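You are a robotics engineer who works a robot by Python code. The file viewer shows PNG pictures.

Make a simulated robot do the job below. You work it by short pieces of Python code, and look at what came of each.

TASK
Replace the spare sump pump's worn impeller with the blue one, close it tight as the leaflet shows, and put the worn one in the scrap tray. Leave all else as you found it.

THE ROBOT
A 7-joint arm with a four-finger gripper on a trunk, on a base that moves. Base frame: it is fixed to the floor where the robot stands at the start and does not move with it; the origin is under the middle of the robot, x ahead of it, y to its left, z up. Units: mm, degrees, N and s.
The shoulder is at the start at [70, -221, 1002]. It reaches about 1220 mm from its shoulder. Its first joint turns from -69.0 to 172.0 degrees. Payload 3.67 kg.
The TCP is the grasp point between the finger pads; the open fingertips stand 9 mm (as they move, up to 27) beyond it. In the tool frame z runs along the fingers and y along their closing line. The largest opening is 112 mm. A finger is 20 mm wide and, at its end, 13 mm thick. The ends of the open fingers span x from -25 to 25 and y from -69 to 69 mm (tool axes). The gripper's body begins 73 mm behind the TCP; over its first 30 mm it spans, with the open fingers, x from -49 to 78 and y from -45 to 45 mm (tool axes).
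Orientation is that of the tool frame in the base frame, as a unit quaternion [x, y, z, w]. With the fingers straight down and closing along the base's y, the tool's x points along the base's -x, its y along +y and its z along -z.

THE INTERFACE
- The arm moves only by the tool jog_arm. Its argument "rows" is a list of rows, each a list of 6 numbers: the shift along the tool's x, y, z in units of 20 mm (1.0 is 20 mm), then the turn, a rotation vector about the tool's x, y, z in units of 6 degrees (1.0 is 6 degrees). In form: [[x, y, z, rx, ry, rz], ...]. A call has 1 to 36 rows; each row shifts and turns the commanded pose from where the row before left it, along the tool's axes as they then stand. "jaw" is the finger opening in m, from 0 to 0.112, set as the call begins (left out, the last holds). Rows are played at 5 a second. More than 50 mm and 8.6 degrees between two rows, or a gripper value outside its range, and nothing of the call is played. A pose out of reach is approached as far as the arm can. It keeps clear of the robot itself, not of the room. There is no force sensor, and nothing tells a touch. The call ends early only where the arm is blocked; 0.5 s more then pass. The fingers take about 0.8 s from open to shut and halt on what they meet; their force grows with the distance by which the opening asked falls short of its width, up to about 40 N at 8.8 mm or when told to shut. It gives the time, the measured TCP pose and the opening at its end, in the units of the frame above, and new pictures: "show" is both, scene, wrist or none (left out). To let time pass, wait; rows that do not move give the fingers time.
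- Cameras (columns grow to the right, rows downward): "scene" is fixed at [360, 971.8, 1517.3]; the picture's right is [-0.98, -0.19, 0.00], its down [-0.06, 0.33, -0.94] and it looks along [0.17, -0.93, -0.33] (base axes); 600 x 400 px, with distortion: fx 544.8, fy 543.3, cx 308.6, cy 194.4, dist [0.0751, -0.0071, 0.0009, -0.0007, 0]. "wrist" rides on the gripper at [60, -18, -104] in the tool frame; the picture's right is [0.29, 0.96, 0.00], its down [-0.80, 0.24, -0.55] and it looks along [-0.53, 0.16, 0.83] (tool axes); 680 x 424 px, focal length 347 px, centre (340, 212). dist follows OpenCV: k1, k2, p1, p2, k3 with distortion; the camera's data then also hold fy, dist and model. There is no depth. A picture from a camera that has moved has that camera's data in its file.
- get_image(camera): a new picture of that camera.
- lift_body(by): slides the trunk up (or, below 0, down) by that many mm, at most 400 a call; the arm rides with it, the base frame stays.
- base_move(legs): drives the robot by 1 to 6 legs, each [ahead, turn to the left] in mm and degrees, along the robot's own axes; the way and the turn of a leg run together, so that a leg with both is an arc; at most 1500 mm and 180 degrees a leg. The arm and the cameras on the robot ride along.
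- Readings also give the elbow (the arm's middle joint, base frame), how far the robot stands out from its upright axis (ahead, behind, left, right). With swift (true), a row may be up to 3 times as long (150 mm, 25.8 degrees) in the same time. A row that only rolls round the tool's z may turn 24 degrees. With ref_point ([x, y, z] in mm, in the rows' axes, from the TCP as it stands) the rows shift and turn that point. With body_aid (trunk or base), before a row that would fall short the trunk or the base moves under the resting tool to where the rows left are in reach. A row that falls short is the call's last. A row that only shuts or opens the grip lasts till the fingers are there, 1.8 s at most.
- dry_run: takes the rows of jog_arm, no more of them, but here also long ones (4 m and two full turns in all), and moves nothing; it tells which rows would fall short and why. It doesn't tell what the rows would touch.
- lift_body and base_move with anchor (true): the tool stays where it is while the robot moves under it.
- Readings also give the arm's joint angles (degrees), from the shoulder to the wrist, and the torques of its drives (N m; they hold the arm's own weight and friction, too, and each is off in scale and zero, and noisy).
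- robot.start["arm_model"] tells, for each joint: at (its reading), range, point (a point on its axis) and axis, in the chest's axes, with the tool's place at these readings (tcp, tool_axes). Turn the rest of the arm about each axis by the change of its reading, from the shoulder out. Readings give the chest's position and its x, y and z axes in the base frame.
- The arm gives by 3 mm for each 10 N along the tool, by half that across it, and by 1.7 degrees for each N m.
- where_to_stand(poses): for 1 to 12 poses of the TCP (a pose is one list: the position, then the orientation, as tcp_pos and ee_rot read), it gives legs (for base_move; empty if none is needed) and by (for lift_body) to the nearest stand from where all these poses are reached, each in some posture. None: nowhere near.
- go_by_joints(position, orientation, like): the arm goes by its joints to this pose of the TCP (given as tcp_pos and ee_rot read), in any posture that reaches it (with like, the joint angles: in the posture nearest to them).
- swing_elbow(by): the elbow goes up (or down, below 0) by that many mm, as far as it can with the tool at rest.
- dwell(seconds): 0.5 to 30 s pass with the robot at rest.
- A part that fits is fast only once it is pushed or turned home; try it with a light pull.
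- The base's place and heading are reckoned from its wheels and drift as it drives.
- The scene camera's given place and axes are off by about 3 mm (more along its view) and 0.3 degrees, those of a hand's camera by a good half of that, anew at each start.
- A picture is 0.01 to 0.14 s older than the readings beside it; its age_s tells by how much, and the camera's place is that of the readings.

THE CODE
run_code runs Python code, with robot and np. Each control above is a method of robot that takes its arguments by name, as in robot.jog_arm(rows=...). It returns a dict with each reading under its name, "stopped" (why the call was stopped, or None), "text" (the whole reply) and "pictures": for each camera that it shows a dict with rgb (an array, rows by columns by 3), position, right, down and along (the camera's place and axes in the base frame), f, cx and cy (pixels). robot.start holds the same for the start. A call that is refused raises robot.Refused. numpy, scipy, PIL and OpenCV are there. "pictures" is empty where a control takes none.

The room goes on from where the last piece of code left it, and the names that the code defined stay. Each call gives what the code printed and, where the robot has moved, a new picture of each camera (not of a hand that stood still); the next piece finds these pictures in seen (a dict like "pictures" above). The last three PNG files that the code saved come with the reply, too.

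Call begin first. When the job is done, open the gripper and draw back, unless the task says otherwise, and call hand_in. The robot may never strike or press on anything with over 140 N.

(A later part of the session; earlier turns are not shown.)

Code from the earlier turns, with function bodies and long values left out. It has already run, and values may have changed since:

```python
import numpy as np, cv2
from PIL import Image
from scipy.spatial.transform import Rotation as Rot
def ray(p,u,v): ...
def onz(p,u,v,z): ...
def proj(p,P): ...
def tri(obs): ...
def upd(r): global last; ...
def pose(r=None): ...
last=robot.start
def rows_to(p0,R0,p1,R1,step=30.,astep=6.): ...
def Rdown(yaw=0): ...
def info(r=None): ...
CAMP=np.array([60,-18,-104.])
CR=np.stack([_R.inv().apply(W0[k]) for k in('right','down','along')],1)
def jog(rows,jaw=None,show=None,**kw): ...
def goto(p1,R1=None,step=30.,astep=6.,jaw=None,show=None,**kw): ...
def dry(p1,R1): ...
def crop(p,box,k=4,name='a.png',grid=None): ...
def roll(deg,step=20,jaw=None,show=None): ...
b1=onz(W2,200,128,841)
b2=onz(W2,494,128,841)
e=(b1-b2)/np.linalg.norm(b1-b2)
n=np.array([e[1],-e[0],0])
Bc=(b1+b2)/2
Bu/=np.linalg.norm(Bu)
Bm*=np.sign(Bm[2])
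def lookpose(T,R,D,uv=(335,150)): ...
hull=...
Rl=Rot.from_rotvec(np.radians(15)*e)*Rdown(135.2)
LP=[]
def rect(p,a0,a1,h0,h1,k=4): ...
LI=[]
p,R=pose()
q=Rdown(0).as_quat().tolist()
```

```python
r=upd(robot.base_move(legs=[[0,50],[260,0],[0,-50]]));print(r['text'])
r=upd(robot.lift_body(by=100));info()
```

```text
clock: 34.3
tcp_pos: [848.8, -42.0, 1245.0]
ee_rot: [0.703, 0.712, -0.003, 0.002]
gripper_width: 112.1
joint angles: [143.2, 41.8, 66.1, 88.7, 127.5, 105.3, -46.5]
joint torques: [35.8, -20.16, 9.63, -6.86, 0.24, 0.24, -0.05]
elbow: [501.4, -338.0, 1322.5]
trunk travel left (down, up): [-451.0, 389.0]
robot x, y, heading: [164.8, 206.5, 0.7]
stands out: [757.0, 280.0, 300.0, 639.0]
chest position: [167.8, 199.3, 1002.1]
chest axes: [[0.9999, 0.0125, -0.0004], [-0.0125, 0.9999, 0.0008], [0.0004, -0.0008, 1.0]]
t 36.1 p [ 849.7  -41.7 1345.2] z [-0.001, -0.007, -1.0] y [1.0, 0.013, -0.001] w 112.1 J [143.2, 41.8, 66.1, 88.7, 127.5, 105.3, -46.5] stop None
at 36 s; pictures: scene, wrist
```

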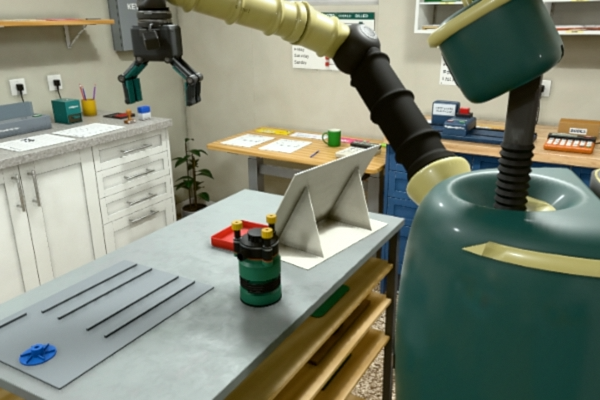

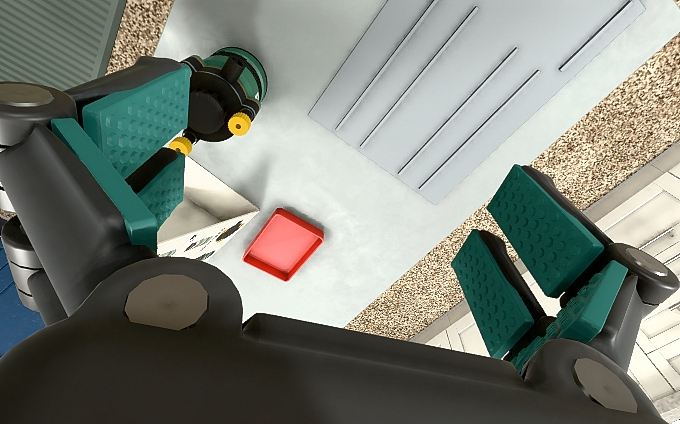

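```python
LOG=[]
def snap(tag=''):
    r=robot.get_image(camera='wrist')
    p=r['pictures']['wrist']
    return p
r=robot.get_image(camera='wrist');print(r.keys(),r['text'])
roll(-90)
goto([900,-20,1150],Rdown(0),show='wrist');info();M1=last['pictures']['wrist']
def chk(r=None):
    r=r or last;p,R=pose(r);w=r['pictures']['wrist']
    Rc=Rot.from_matrix(np.stack([w[k] for k in('right','down','along')],1))
    print(R.inv().apply(w['position']-p),np.degrees(((R*Rot.from_matrix(CR)).inv()*Rc).as_rotvec()))
chk()
goto([1030,125,960],Rdown(0),show='wrist');info();chk();M2=last['pictures']['wrist']
Image.fromarray(M1['rgb']).resize((1360,848),Image.LANCZOS).save('a.png')
```

```text
dict_keys(['stopped', 'text', 'taken', 'pictures']) taken
t 40.9 p [ 901.7  -20.3 1147. ] z [-0.004, -0.004, -1.0] y [-0.002, 1.0, -0.004] w 112.1 J [132.4, 43.2, 61.2, 97.8, 119.4, 89.3, -132.8] stop None
[  60.94  -16.39 -102.89] [-0.13 -0.11 -0.13]
t 43.3 p [1029.2  124.3  959.1] z [-0.004, 0.002, -1.0] y [-0.002, 1.0, 0.002] w 112.1 J [113.9, 24.8, 60.6, 81.2, 115.0, 76.1, -131.8] stop None
[  60.55  -16.57 -104.39] [-0.14 -0.14 -0.15]
at 43 s; pictures: scene, wrist, a.png
```

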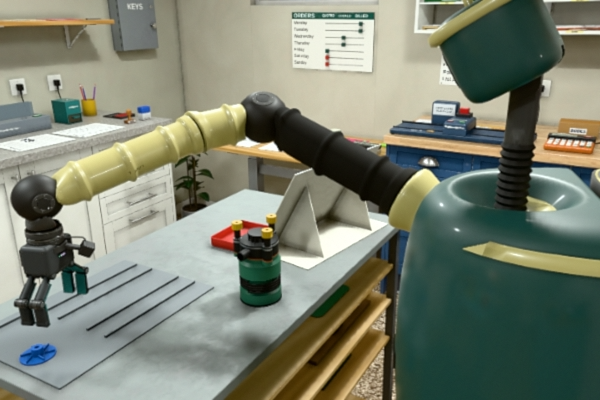

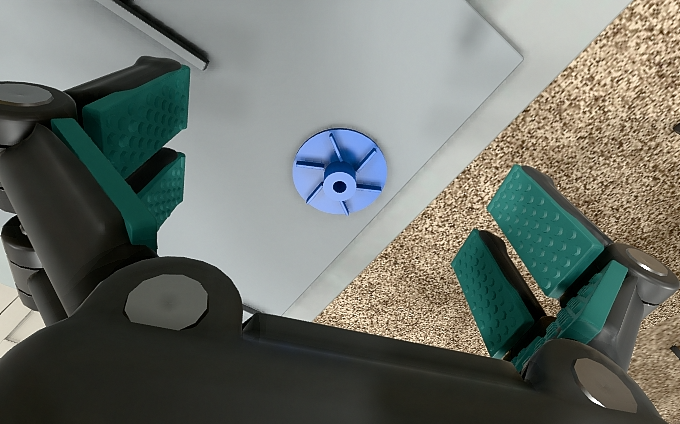

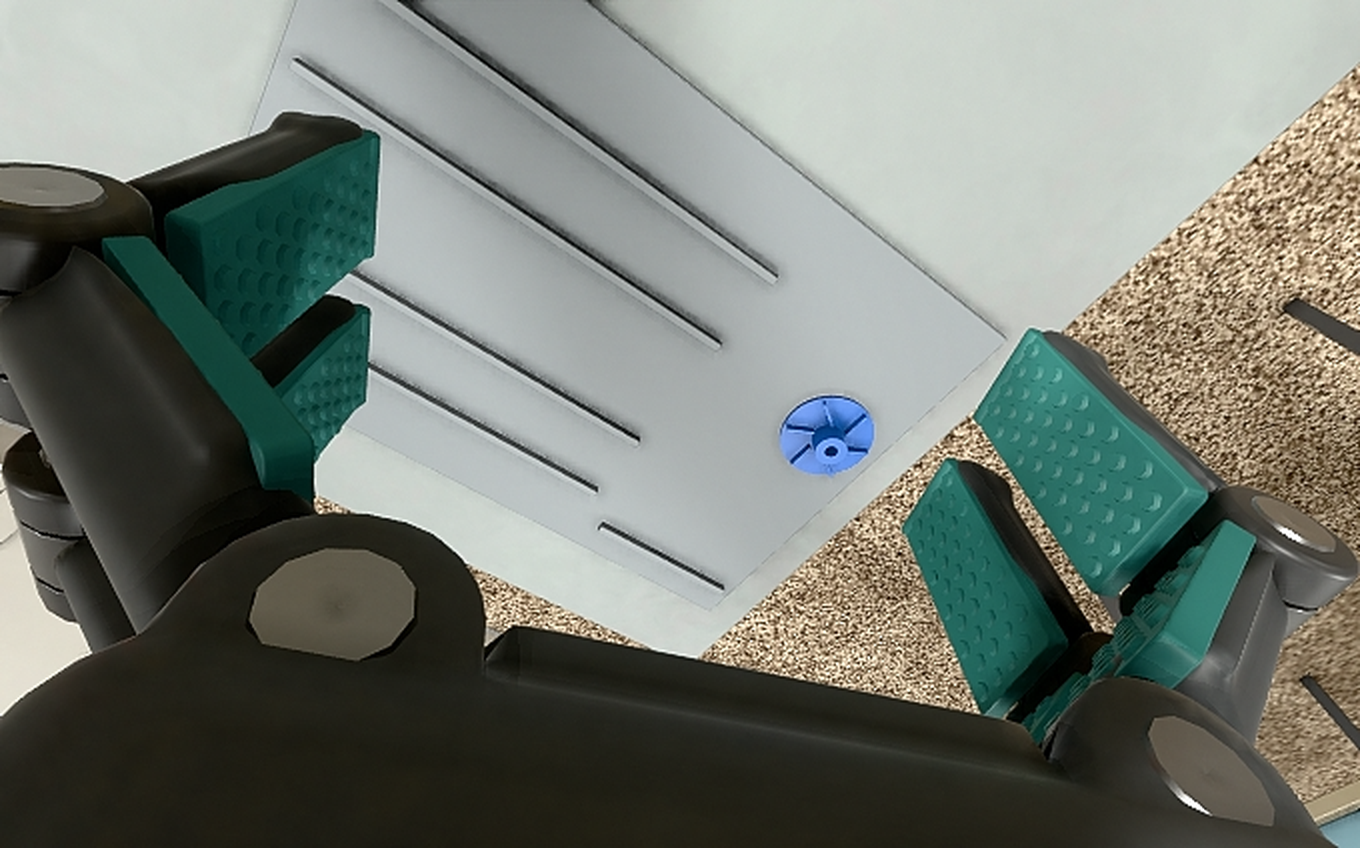

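```python
print(tri([(M1,415,225.5),(M2,339.5,186.5)]))
I0=tri([(M1,415,225.5),(M2,339.5,186.5)])[0]
def shot():
    r=upd(robot.jog_arm(rows=[[0]*6],show='wrist'))
    w=dict(r['pictures']['wrist']);w['tcp']=np.array(r['tcp_pos']);w['q']=np.array(r['ee_rot']);w['J']=r['joint angles'];w['chest']=r['chest position'];w['cax']=r['chest axes'];w['w']=r['gripper_width']
    return w
def goyaw(p1,yaw1,yaw0=None,step=30,astep=7,jaw=None):
    # vertical tool, continuous yaw
    global YAW
    p0,R0=pose();p1=np.array(p1,float)
    y0=YAW if yaw0 is None else yaw0
    n=int(max(1,np.ceil(np.linalg.norm(p1-p0)/step),np.ceil(abs(yaw1-y0)/astep)))
    rows=[];pp,Rp=p0,R0
    for i in range(1,n+1):
        pi=p0+(p1-p0)*i/n;Ri=Rdown(y0+(yaw1-y0)*i/n)
        rows+=rows_to(pp,Rp,pi,Ri,49,8.5);pp,Rp=pi,Ri
    YAW=yaw1
    return jog(rows,jaw)
YAW=0
CI=[]
for yaw,dz,off in ((0,45,0),(-60,45,0),(-120,45,0),(-180,45,0),(-240,45,0),(-240,130,40),(-150,130,20),(-60,130,50)):
    goyaw(I0+[0,0,dz]+Rdown(yaw).apply([off,0,0]),yaw);w=shot();CI.append(w);info();chk()
ims=[]
for w in CI:
    u,v=proj(w,I0).round().astype(int);ims.append(crop(w,(u-70,max(v-80,0),u+70,max(v-80,0)+140),3,None,20))
Image.fromarray(np.vstack([np.hstack(ims[:4]),np.hstack(ims[4:])])).save('a.png')
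```

```text
(array([1074.83,  139.4 ,  866.98]), [0.06, 0.06])
t 44.8 p [1076.5  141.5  914.1] z [0.004, 0.002, -1.0] y [-0.002, 1.0, 0.002] w 112.1 J [108.7, 20.3, 60.6, 72.1, 114.3, 74.9, -135.3] stop None
[  60.52  -17.07 -104.18] [-0.01 -0.04 -0.04]
t 47.3 p [1073.9  138.   912.9] z [0.002, -0.004, -1.0] y [0.867, 0.498, 0.0] w 112.1 J [112.4, 18.3, 53.2, 72.7, 120.5, 70.9, -76.9] stop None
[  60.13  -17.56 -102.57] [ 0.05 -0.18  0.07]
t 50.0 p [1075.1  140.8  912.1] z [-0.004, 0.002, -1.0] y [0.866, -0.5, -0.004] w 112.1 J [116.4, 14.7, 44.6, 72.2, 129.5, 66.4, -21.0] stop None
[  59.22  -17.55 -104.01] [-0.08 -0.09 -0.03]
t 52.5 p [1074.6  139.   912. ] z [0.004, -0.0, -1.0] y [-0.006, -1.0, -0.0] w 112.1 J [120.8, 9.8, 34.1, 72.7, 140.6, 61.0, 34.1] stop None
[  59.9   -18.36 -102.96] [-0.19  0.09 -0.08]
t 55.0 p [1074.5  138.4  912.1] z [0.002, 0.003, -1.0] y [-0.865, -0.502, -0.003] w 112.1 J [121.4, 8.7, 32.2, 72.5, 143.2, 60.3, 92.3] stop None
[  58.1   -19.11 -103.65] [-0.09 -0.07  0.17]
t 56.7 p [1096.7  105.4  996.8] z [0.003, -0.006, -1.0] y [-0.866, -0.5, 0.0] w 112.1 J [124.2, 10.6, 33.7, 67.2, 143.7, 68.5, 88.4] stop None
[  59.28  -19.74 -104.09] [ 0.01  0.04 -0.12]
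t 60.1 p [1090.2  149.6  998.4] z [-0.011, 0.001, -1.0] y [0.495, -0.869, -0.006] w 112.1 J [117.6, 14.5, 50.5, 66.5, 128.8, 75.5, 8.1] stop None
[  59.77  -18.48 -103.  ] [ 0.04  0.1  -0.08]
t 63.4 p [1049.4  181.6  995.5] z [0.006, 0.003, -1.0] y [0.866, 0.5, 0.007] w 112.1 J [114.0, 18.7, 62.7, 74.3, 117.3, 78.8, -71.8] stop None
[  60.28  -17.54 -103.56] [-0.05  0.02 -0.07]
at 63 s; pictures: scene, wrist, a.png
```

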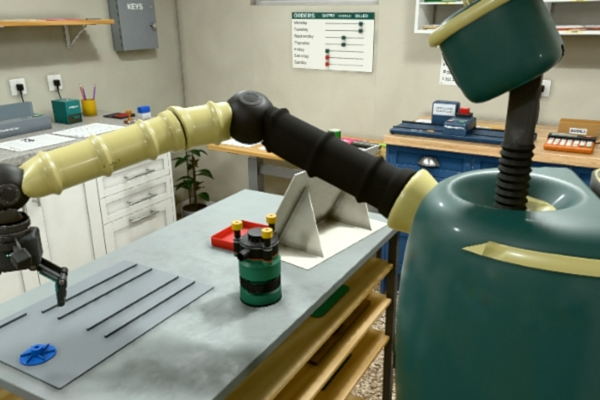

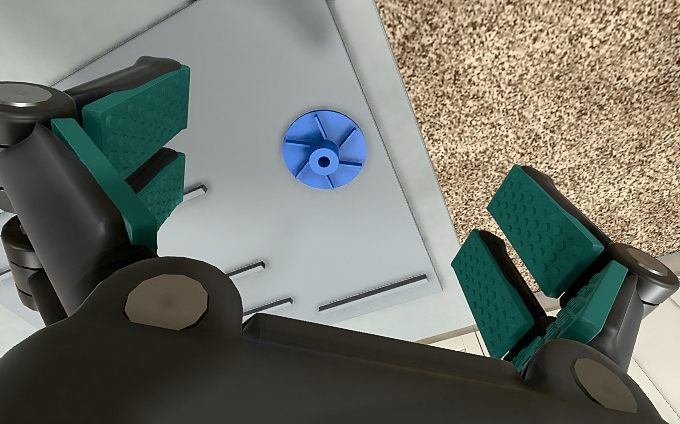

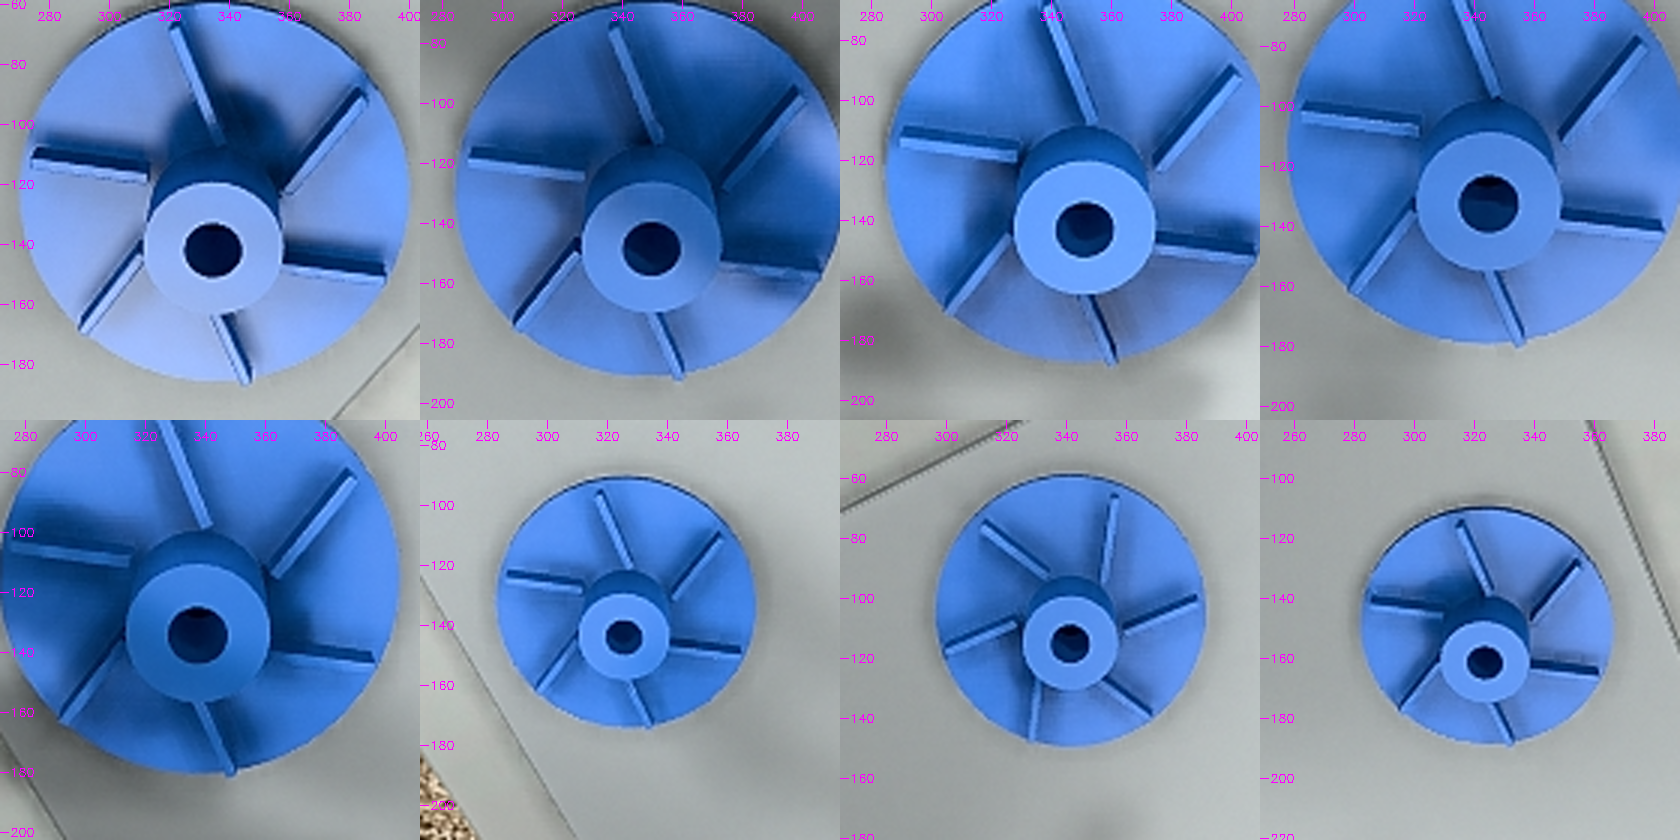

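```python
from scipy.optimize import least_squares
from scipy import ndimage as ndi
def darkblob(w,uv,r=14,ch=2):
    im=w['rgb'][...,ch].astype(float)
    k=6;u0,v0=int(uv[0])-r,int(uv[1])-r
    c=cv2.resize(im[v0:v0+2*r+1,u0:u0+2*r+1],None,fx=k,fy=k,interpolation=cv2.INTER_CUBIC)
    lo,hi=np.percentile(c,8),np.percentile(c,70)
    m=c<(lo+hi)/2+0.1*(hi-lo)
    L,nn=ndi.label(m);l=L[r*k+k//2,r*k+k//2]
    ys,xs=np.nonzero(ndi.binary_fill_holes(L==l))
    return np.array([u0+(xs.mean()+.5)/k-.5,v0+(ys.mean()+.5)/k-.5]),2*np.sqrt(len(xs)/np.pi)/k
g=[(334,142),(350,148),(351,142),(345,132),(337,134),(325,143),(341,115),(323,161)]
obs=[]
for w,uv in zip(CI,g):
    c,d=darkblob(w,uv,14 if len(obs)<5 else 9);obs.append(c);print(c,d,proj(w,I0))
def camfrom(w,x,src):
    if src=='cam':
        Rc=Rot.from_matrix(np.stack([w[k] for k in('right','down','along')],1));pc=np.array(w['position'])
        Rt=Rc*Rot.from_matrix(CR).inv()
    else:
        Rt=Rot.from_quat(w['q']);pc=w['tcp']+Rt.apply(CAMP);Rc=Rt*Rot.from_matrix(CR)
    M=(Rc*Rot.from_rotvec(np.radians(x[3:6]))).as_matrix()
    return dict(w,position=pc+Rt.apply(x[:3]),right=M[:,0],down=M[:,1],along=M[:,2])
for src in('cam','tcp'):
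    f=lambda x:np.concatenate([proj(camfrom(w,x,src),x[6:9])-o for w,o in zip(CI,obs)]+[x[:3]/2,x[3:6]/.2])
    so=least_squares(f,np.r_[np.zeros(6),I0]);print(src,so.x,'\n',so.fun[:16].reshape(-1,2).T)
```

```text
[334.57 141.99] 18.714886537127718 [334.15 139.5 ]
[349.83 148.38] 18.74792921570721 [343.25 145.74]
[351.14 143.09] 19.006481869443142 [340.15 146.69]
[344.82 132.5 ] 19.542290753396486 [339.04 145.44]
[337.37 134.44] 19.589289208062795 [341.55 143.43]
[325.55 144.  ] 11.975653953265494 [328.06 151.7 ]
[341.28 115.12] 12.936779529790668 [335.49 120.61]
[323.49 161.47] 11.522612130232114 [319.42 161.44]
cam [   0.16   -1.25   -0.03   -0.1     0.07   -0.03 1078.77  139.04  861.8 ] 
 [[-1.32  0.5  -0.57 -0.53  0.99  0.45  0.02  0.74]
 [ 1.   -0.46 -1.46  1.45 -1.35  0.88 -0.37  0.73]]
tcp [   0.15   -1.45   -0.1     0.      0.06    0.   1078.84  138.36  859.73] 
 [[-0.38 -0.26  0.02  0.89 -1.19 -0.96  0.79  1.32]
 [-0.46 -1.95  1.07  1.14  0.01  0.07 -0.61  0.76]]
at 63 s; pictures: none, as the robot has not moved
```

```python
CP,CRo=pose();TRK=[]
def meas(r=None):
    r=r or last;p,R=pose(r)
    if 'wrist' in r['pictures']:
        w=r['pictures']['wrist']
        Rt=Rot.from_matrix(np.stack([w[k] for k in('right','down','along')],1))*Rot.from_matrix(CR).inv()
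        R=R*Rot.from_rotvec((R.inv()*Rt).as_rotvec()/2)
        p=(p+w['position']-Rt.apply(CAMP))/2
    return p,R
def send(rows,jaw=None,show=None,**kw):
    global CP,CRo
    for i in range(0,len(rows),36):
        a=dict(rows=rows[i:i+36],**kw)
        if jaw is not None:a['jaw']=jaw
        if show and i+36>=len(rows):a['show']=show
        r=upd(robot.jog_arm(**a))
        for q in a['rows']:
            q=np.array(q,float);CP=CP+CRo.apply(q[:3]*20);CRo=CRo*Rot.from_rotvec(np.radians(q[3:]*6))
        if r['stopped']:
            print('STOPPED',r['stopped'],r['text']);CP,CRo=pose();raise RuntimeError('stopped')
    return r
def mv(p1,yaw1=None,step=30,astep=7,jaw=None,show=None,R1=None):
    global YAW
    p1=np.array(p1,float);y0=YAW
    if yaw1 is None:yaw1=YAW
    E0=Rdown(y0).inv()*CRo
    E1=Rot.identity() if R1 is None else Rdown(yaw1).inv()*R1
    dE=(E0.inv()*E1).as_rotvec()
    n=int(max(1,np.ceil(np.linalg.norm(p1-CP)/step),np.ceil((abs(yaw1-y0)+np.degrees(np.linalg.norm(dE)))/astep)))
    rows=[];pp,Rp=CP,CRo
    for i in range(1,n+1):
        pi=CP+(p1-CP)*i/n;Ri=Rdown(y0+(yaw1-y0)*i/n)*E0*Rot.from_rotvec(dE*i/n)
        rows+=rows_to(pp,Rp,pi,Ri,49,8.5);pp,Rp=pi,Ri
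    YAW=yaw1
    return send(rows,jaw,show)
def err():
    p,R=meas();return p-CP,np.degrees((R*CRo.inv()).as_rotvec())
def shot(n=1):
    r=send([[0]*6]*n,show='wrist')
    w=dict(r['pictures']['wrist']);w['raw']={k:w[k] for k in('position','right','down','along')};w['tcp']=np.array(r['tcp_pos']);w['q']=np.array(r['ee_rot']);w['J']=r['joint angles'];w['chest']=r['chest position'];w['cax']=r['chest axes'];w['w']=r['gripper_width']
    w['mp'],w['mR']=meas();w['cp'],w['cR']=CP.copy(),CRo
    return w
def st(t=''):
    a,b=err();print(t,'t',last['clock'],'cmd',CP,'yaw',round(YAW,1),'err',a,b,'w',last['gripper_width'],'J',last['joint angles'])
mv([1000,120,1150],-60);st()
print(dry([703,-172,1100],Rdown(-60)))
mv([703,-172,1150],-60);w=shot();st();print(last['text'])
```

```text
t 65.1 cmd [1000.  120. 1150.] yaw -60 err [-0.5  0.4  0.2] [-0.    0.    0.41] w 112.1 J [124.8, 25.3, 64.9, 78.9, 122.0, 88.5, -73.5]
every row is in reach
 t 68.8 cmd [ 703. -172. 1150.] yaw -60 err [ 3.38 -1.75  0.09] [-0.13  0.05  0.3 ] w 112.1 J [146.5, 71.1, 59.6, 120.6, 116.5, 102.0, -72.0]
clock: 68.8
tcp_pos: [706.5, -174.2, 1150.4]
ee_rot: [0.498, 0.867, -0.001, 0.0]
gripper_width: 112.1
joint angles: [146.5, 71.1, 59.6, 120.6, 116.5, 102.0, -72.0]
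joint torques: [22.25, -35.63, 10.7, -5.15, 0.28, 0.46, 0.03]
elbow: [369.8, -500.3, 1257.0]
joints allow a turn about the tool's z of: [250.0, -100.0]
trunk travel left (down, up): [-551.0, 289.0]
robot x, y, heading: [164.9, 206.5, 0.7]
stands out: [613.0, 280.0, 300.0, 794.0]
chest position: [167.3, 199.4, 1102.4]
chest axes: [[0.9999, 0.0128, -0.0003], [-0.0128, 0.9999, 0.0004], [0.0003, -0.0004, 1.0]]
at 69 s; pictures: scene, wrist
```

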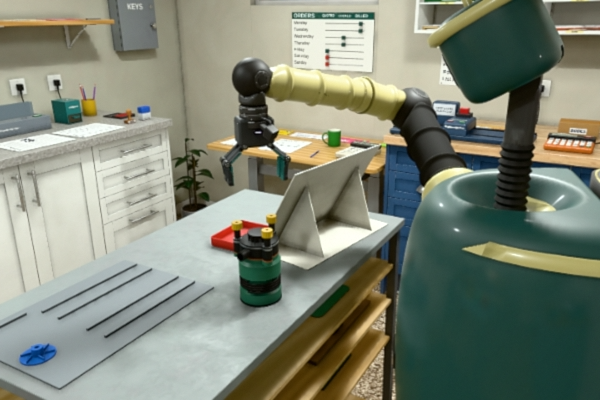

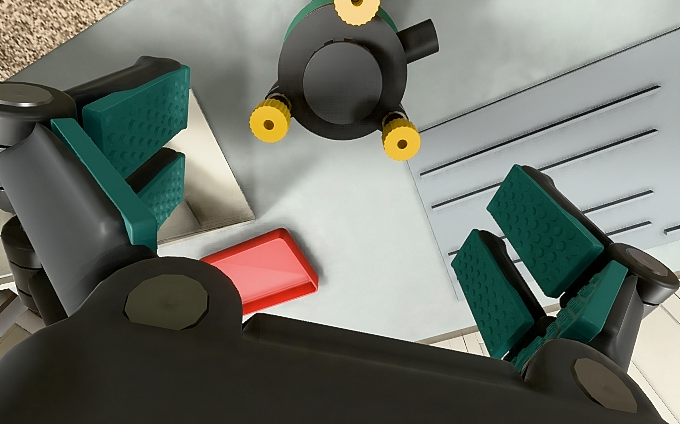

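```python
r=upd(robot.lift_body(by=80,anchor=True));info();print(r['elbow'])
r=upd(robot.swing_elbow(by=80));info();print(r['elbow'],r['text'][:300])
CP,CRo=pose()
PC=np.array([703,-170,1032.])
CPm=[]
for yaw in (-60,0,-120,-180,-240,-290):
    mv(PC+[0,0,75]+Rdown(yaw).apply([18,-5,0]),yaw);w=shot();CPm.append(w);st();print(last['elbow'])
ims=[crop(w,(220,20,460,260),2,None,20) for w in CPm]
Image.fromarray(np.vstack([np.hstack(ims[:3]),np.hstack(ims[3:])])).save('a.png')
```

```text
t 70.7 p [ 706.2 -175.3 1149.6] z [-0.002, -0.003, -1.0] y [0.862, 0.508, -0.003] w 112.1 J [141.6, 74.1, 56.7, 125.3, 110.1, 96.5, -71.3] stop None
[370.2, -510.3, 1304.1]
t 72.4 p [ 706.4 -175.6 1149.8] z [-0.003, -0.001, -1.0] y [0.864, 0.504, -0.003] w 112.1 J [162.6, 66.7, 30.8, 125.3, 114.7, 86.6, -75.4] stop None
[341.0, -490.6, 1384.9] clock: 72.4
tcp_pos: [706.4, -175.6, 1149.8]
ee_rot: [0.498, 0.867, -0.001, -0.001]
gripper_width: 112.1
joint angles: [162.6, 66.7, 30.8, 125.3, 114.7, 86.6, -75.4]
joint torques: [19.73, -39.34, 10.56, -4.42, 0.2, 0.19, -0.05]
elbow: [341.0, -490.6, 1384.9]
trunk travel left (down, up): [-631.0, 2
 t 73.6 cmd [ 689.67 -156.91 1107.  ] yaw -60 err [-1.26  1.52  1.03] [-0.2   0.12 -0.17] w 112.1 J [155.4, 70.1, 36.5, 129.9, 110.3, 86.5, -69.6]
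[356.8, -499.6, 1348.6]
 t 76.0 cmd [ 685. -175. 1107.] yaw 0 err [-0.27  0.46  0.62] [ 0.1  -0.21 -0.08] w 112.1 J [150.4, 75.4, 43.5, 129.8, 107.9, 91.6, -130.4]
[342.7, -517.3, 1304.8]
 t 80.2 cmd [ 707.67 -151.91 1107.  ] yaw -120 err [-0.92 -0.03  0.98] [ 0.03  0.03 -0.26] w 112.1 J [153.7, 67.6, 36.4, 127.9, 110.7, 84.1, -10.5]
[368.5, -491.2, 1366.2]
 t 82.7 cmd [ 721. -165. 1107.] yaw -180 err [-2.    0.53  1.95] [ 0.03 -0.05 -0.17] w 112.1 J [154.8, 67.1, 34.4, 125.9, 110.9, 83.7, 47.2]
[366.4, -489.0, 1368.4]
 t 85.2 cmd [ 716.33 -183.09 1107.  ] yaw -240 err [-1.48 -0.32  1.01] [ 0.04 -0.08 -0.19] w 112.1 J [153.3, 71.2, 37.1, 125.7, 108.7, 87.4, 106.3]
[352.3, -504.8, 1340.1]
 t 87.7 cmd [ 701.54 -188.62 1107.  ] yaw -290 err [-0.46  1.33  0.02] [ 0.07 -0.34  0.07] w 112.1 J [153.7, 74.0, 38.0, 127.4, 107.7, 89.4, 156.6]
[346.4, -511.5, 1319.5]
at 88 s; pictures: scene, wrist, a.png
```

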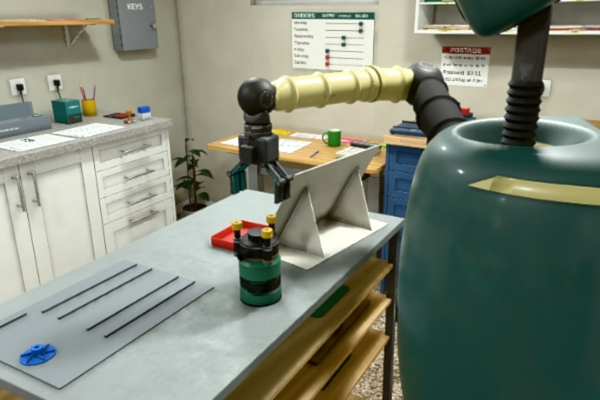

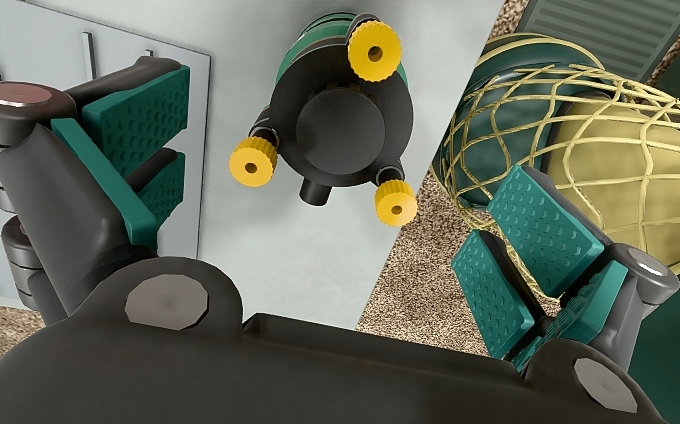

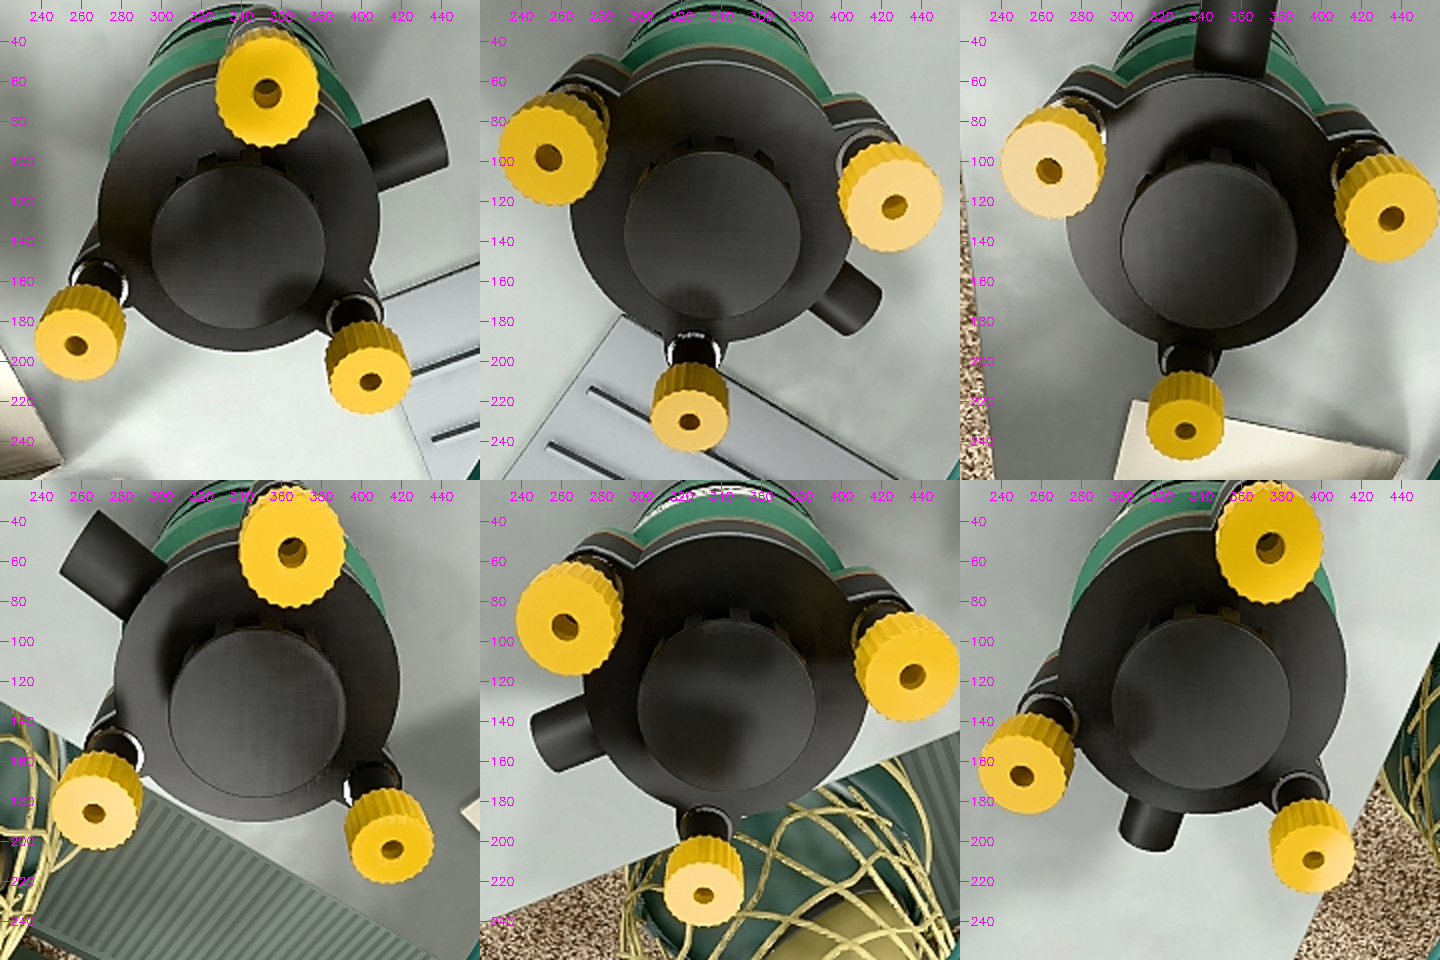

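```python
g=[[(405,210),(257,192),(353,65)],[(325,230),(254,98),(427,123)],[(435,128),(333,235),(264,105)],[(366,55),(416,204),(267,186)],[(263,93),(436,117),(332,227)],[(251,167),(375,53),(397,209)]]
def hole(w,uv,r=11):
    im=w['rgb'].astype(float);im=im[...,0]+im[...,1]
    k=6;u0,v0=int(uv[0])-r,int(uv[1])-r
    c=cv2.resize(im[v0:v0+2*r+1,u0:u0+2*r+1],None,fx=k,fy=k,interpolation=cv2.INTER_CUBIC)
    lo,hi=np.percentile(c,10),np.percentile(c,65)
    m=c<lo+.65*(hi-lo)
    L,nn=ndi.label(m);l=L[r*k+k//2,r*k+k//2]
    ys,xs=np.nonzero(ndi.binary_fill_holes(L==l))
    return np.array([u0+(xs.mean()+.5)/k-.5,v0+(ys.mean()+.5)/k-.5]),2*np.sqrt(len(xs)/np.pi)/k
OB=[]
for i,w in enumerate(CPm):
    for j in range(3):
        c,d=hole(w,g[i][j]);OB.append((i,j,c));print(c,round(d,1),end=' ')
    print()
for w in CI:
    Rt=Rot.from_matrix(np.stack([w[k] for k in('right','down','along')],1))*Rot.from_matrix(CR).inv();R=Rot.from_quat(w['q'])
    w['mR']=R*Rot.from_rotvec((R.inv()*Rt).as_rotvec()/2);w['mp']=(w['tcp']+w['position']-Rt.apply(CAMP))/2
V=CPm+CI
OB+=[(6+i,3,o) for i,o in enumerate(obs)]
CRr=Rot.from_matrix(CR)
def camat(p,R,x,base=None):
    M=(R*CRr*Rot.from_rotvec(np.radians(x[3:6]))).as_matrix()
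    return dict(base or {},position=p+R.apply(CAMP+x[:3]),right=M[:,0],down=M[:,1],along=M[:,2],f=346.6,cx=339.5,cy=211.5)
def f(x):
    P=x[6:18].reshape(4,3);D=x[18:].reshape(-1,6)
    cams=[camat(w['mp']+d[:3],Rot.from_rotvec(np.radians(d[3:]))*w['mR'],x) for w,d in zip(V,D)]
    return np.concatenate([(proj(cams[i],P[j])-c)/.25 for i,j,c in OB]+[x[:3]/2,x[3:6]/.25,(D/[.4,.4,.4,.08,.08,.08]).ravel()])
x0=np.r_[np.zeros(6),752,-163,1032,684,-218,1032,671,-130,1032,1078,139,861,np.zeros(6*len(V))]
so=least_squares(f,x0);print(so.x[:6],so.x[6:18].reshape(4,3),so.cost*2,len(so.fun)-len(x0));print(so.x[18:].reshape(-1,6))
print(np.sqrt(np.diag(np.linalg.inv(so.jac.T@so.jac)))[:18])
HE=so.x[:6].copy();N=so.x[6:15].reshape(3,3).copy();I0=so.x[15:18].copy()
print(N.mean(0),np.linalg.norm(N-N.mean(0),axis=1),np.degrees(np.arctan2(*(N-N.mean(0))[:,1::-1].T)))
for w,d in zip(V,so.x[18:].reshape(-1,6)):
    w['tp']=w['mp']+d[:3];w['tR']=Rot.from_rotvec(np.radians(d[3:]))*w['mR'];w.update(camat(w['tp'],w['tR'],HE))
for w in CPm: print(w['tp']-w['cp'],np.degrees((w['tR']*w['cR'].inv()).as_rotvec()))
```

```text
[404.8  210.51] 10.2 [257.68 192.47] 10.8 [353.04  66.33] 14.8 
[324.26 230.55] 9.6 [253.77  98.42] 13.9 [426.78 123.02] 12.7 
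[435.33 128.9 ] 12.7 [332.31 235.07] 9.7 [264.26 105.08] 13.2 
[365.74  55.77] 15.1 [415.78 204.37] 10.6 [266.53 186.28] 10.8 
[262.13  93.09] 13.8 [435.78 117.84] 13.0 [331.42 227.32] 9.6 
[250.55 167.55] 11.5 [374.69  53.44] 15.3 [396.22 209.55] 10.3 
[-0.42 -1.18 -0.06 -0.12 -0.04 -0.13] [[ 753.94 -165.2  1036.46]
 [ 684.48 -220.71 1036.59]
 [ 671.13 -132.8  1036.56]
 [1078.62  138.7   863.48]] 27.51325930870607 40
[[ 0.01 -0.49  0.38 -0.04  0.   -0.  ]
 [-0.15 -0.24 -0.03 -0.02  0.    0.01]
 [ 0.12  0.09 -0.33  0.01  0.01  0.03]
 [-0.04  0.39 -0.61  0.03 -0.02 -0.05]
 [ 0.13  0.31  0.07  0.02 -0.01 -0.01]
 [-0.06 -0.06  0.51  0.02  0.    0.01]
 [ 0.07 -0.21  0.   -0.01 -0.   -0.  ]
 [-0.27  0.43 -0.21  0.01  0.01  0.  ]
 [-0.08  0.01  0.    0.    0.   -0.  ]
 [-0.54 -0.37  0.24 -0.01  0.02 -0.  ]
 [-0.01 -0.24 -0.06 -0.01  0.   -0.  ]
 [-0.15  0.08  0.07  0.01  0.01  0.  ]
 [ 0.46  0.09 -0.13  0.01 -0.04  0.  ]
 [ 0.51  0.21  0.09  0.02 -0.05  0.02]]
[1.33 0.64 2.   0.11 0.14 0.21 0.93 0.29 3.75 0.4  0.93 3.75 0.6  0.67 3.75 0.19 0.17 4.06]
[ 703.19 -172.91 1036.54] [51.34 51.34 51.34] [   8.63 -111.37  128.63]
[-1.25  1.03  1.4 ] [-0.24  0.12 -0.18]
[-0.42  0.21  0.6 ] [ 0.08 -0.2  -0.07]
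[-0.8   0.06  0.65] [ 0.03  0.04 -0.23]
[-2.04  0.91  1.34] [ 0.06 -0.07 -0.22]
[-1.35 -0.01  1.08] [ 0.05 -0.09 -0.2 ]
[-0.52  1.28  0.54] [ 0.09 -0.34  0.08]
at 88 s; pictures: none, as the robot has not moved
```

```python
CP=CP+np.array([-1.05,.55,1.0]);CRo=Rot.from_rotvec(np.radians([0.01,-.09,-.14]))*CRo
mv([690,-170,1120],-120)
TV=[]
for p in ([660,-60,1090],[720,20,1100],[760,-60,1070],[800,-60,1120]):
    mv(p,-130);w=shot();TV.append(w);st()
mv([780,60,1000],-60)
FG={}
for j in (112,80,56,40,30,20,10,0):
    send([[0]*6]*5,jaw=j/1000);FG[j]=shot();print(j,last['gripper_width'])
send([[0]*6]*5,jaw=.112)
Image.fromarray(np.vstack([np.hstack([w['rgb'] for w in TV[:2]]),np.hstack([w['rgb'] for w in TV[2:]])])).save('a.png')
ims=[crop(FG[j],(140,40,560,330),2,None,20) for j in FG]
Image.fromarray(np.vstack([np.hstack(ims[:2]),np.hstack(ims[2:4])])).save('b.png')
Image.fromarray(np.vstack([np.hstack(ims[4:6]),np.hstack(ims[6:])])).save('c.png')
```

```text
t 94.6 cmd [ 660.  -60. 1090.] yaw -130 err [ 0.32  0.84 -1.06] [-0.21  0.16  0.25] w 112.1 J [142.3, 63.6, 49.8, 136.3, 110.8, 81.4, 13.6]
 t 96.4 cmd [ 720.   20. 1100.] yaw -130 err [ 0.93  1.01 -1.45] [-0.06  0.19  0.28] w 112.1 J [137.2, 49.6, 53.4, 128.3, 114.6, 75.0, 16.3]
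 t 98.0 cmd [ 760.  -60. 1070.] yaw -130 err [-0.21  0.33 -0.34] [0.   0.16 0.28] w 112.1 J [136.0, 56.6, 49.1, 124.3, 109.7, 77.2, 7.1]
 t 99.4 cmd [ 800.  -60. 1120.] yaw -130 err [0.28 0.13 0.2 ] [-0.06  0.2   0.29] w 112.1 J [137.0, 53.6, 51.2, 117.2, 114.1, 80.3, 2.7]
112 112.1
80 80.0
56 56.1
40 40.1
30 29.9
20 20.0
10 9.4
0 0.0
at 117 s; pictures: scene, wrist, a.png, b.png, c.png
```

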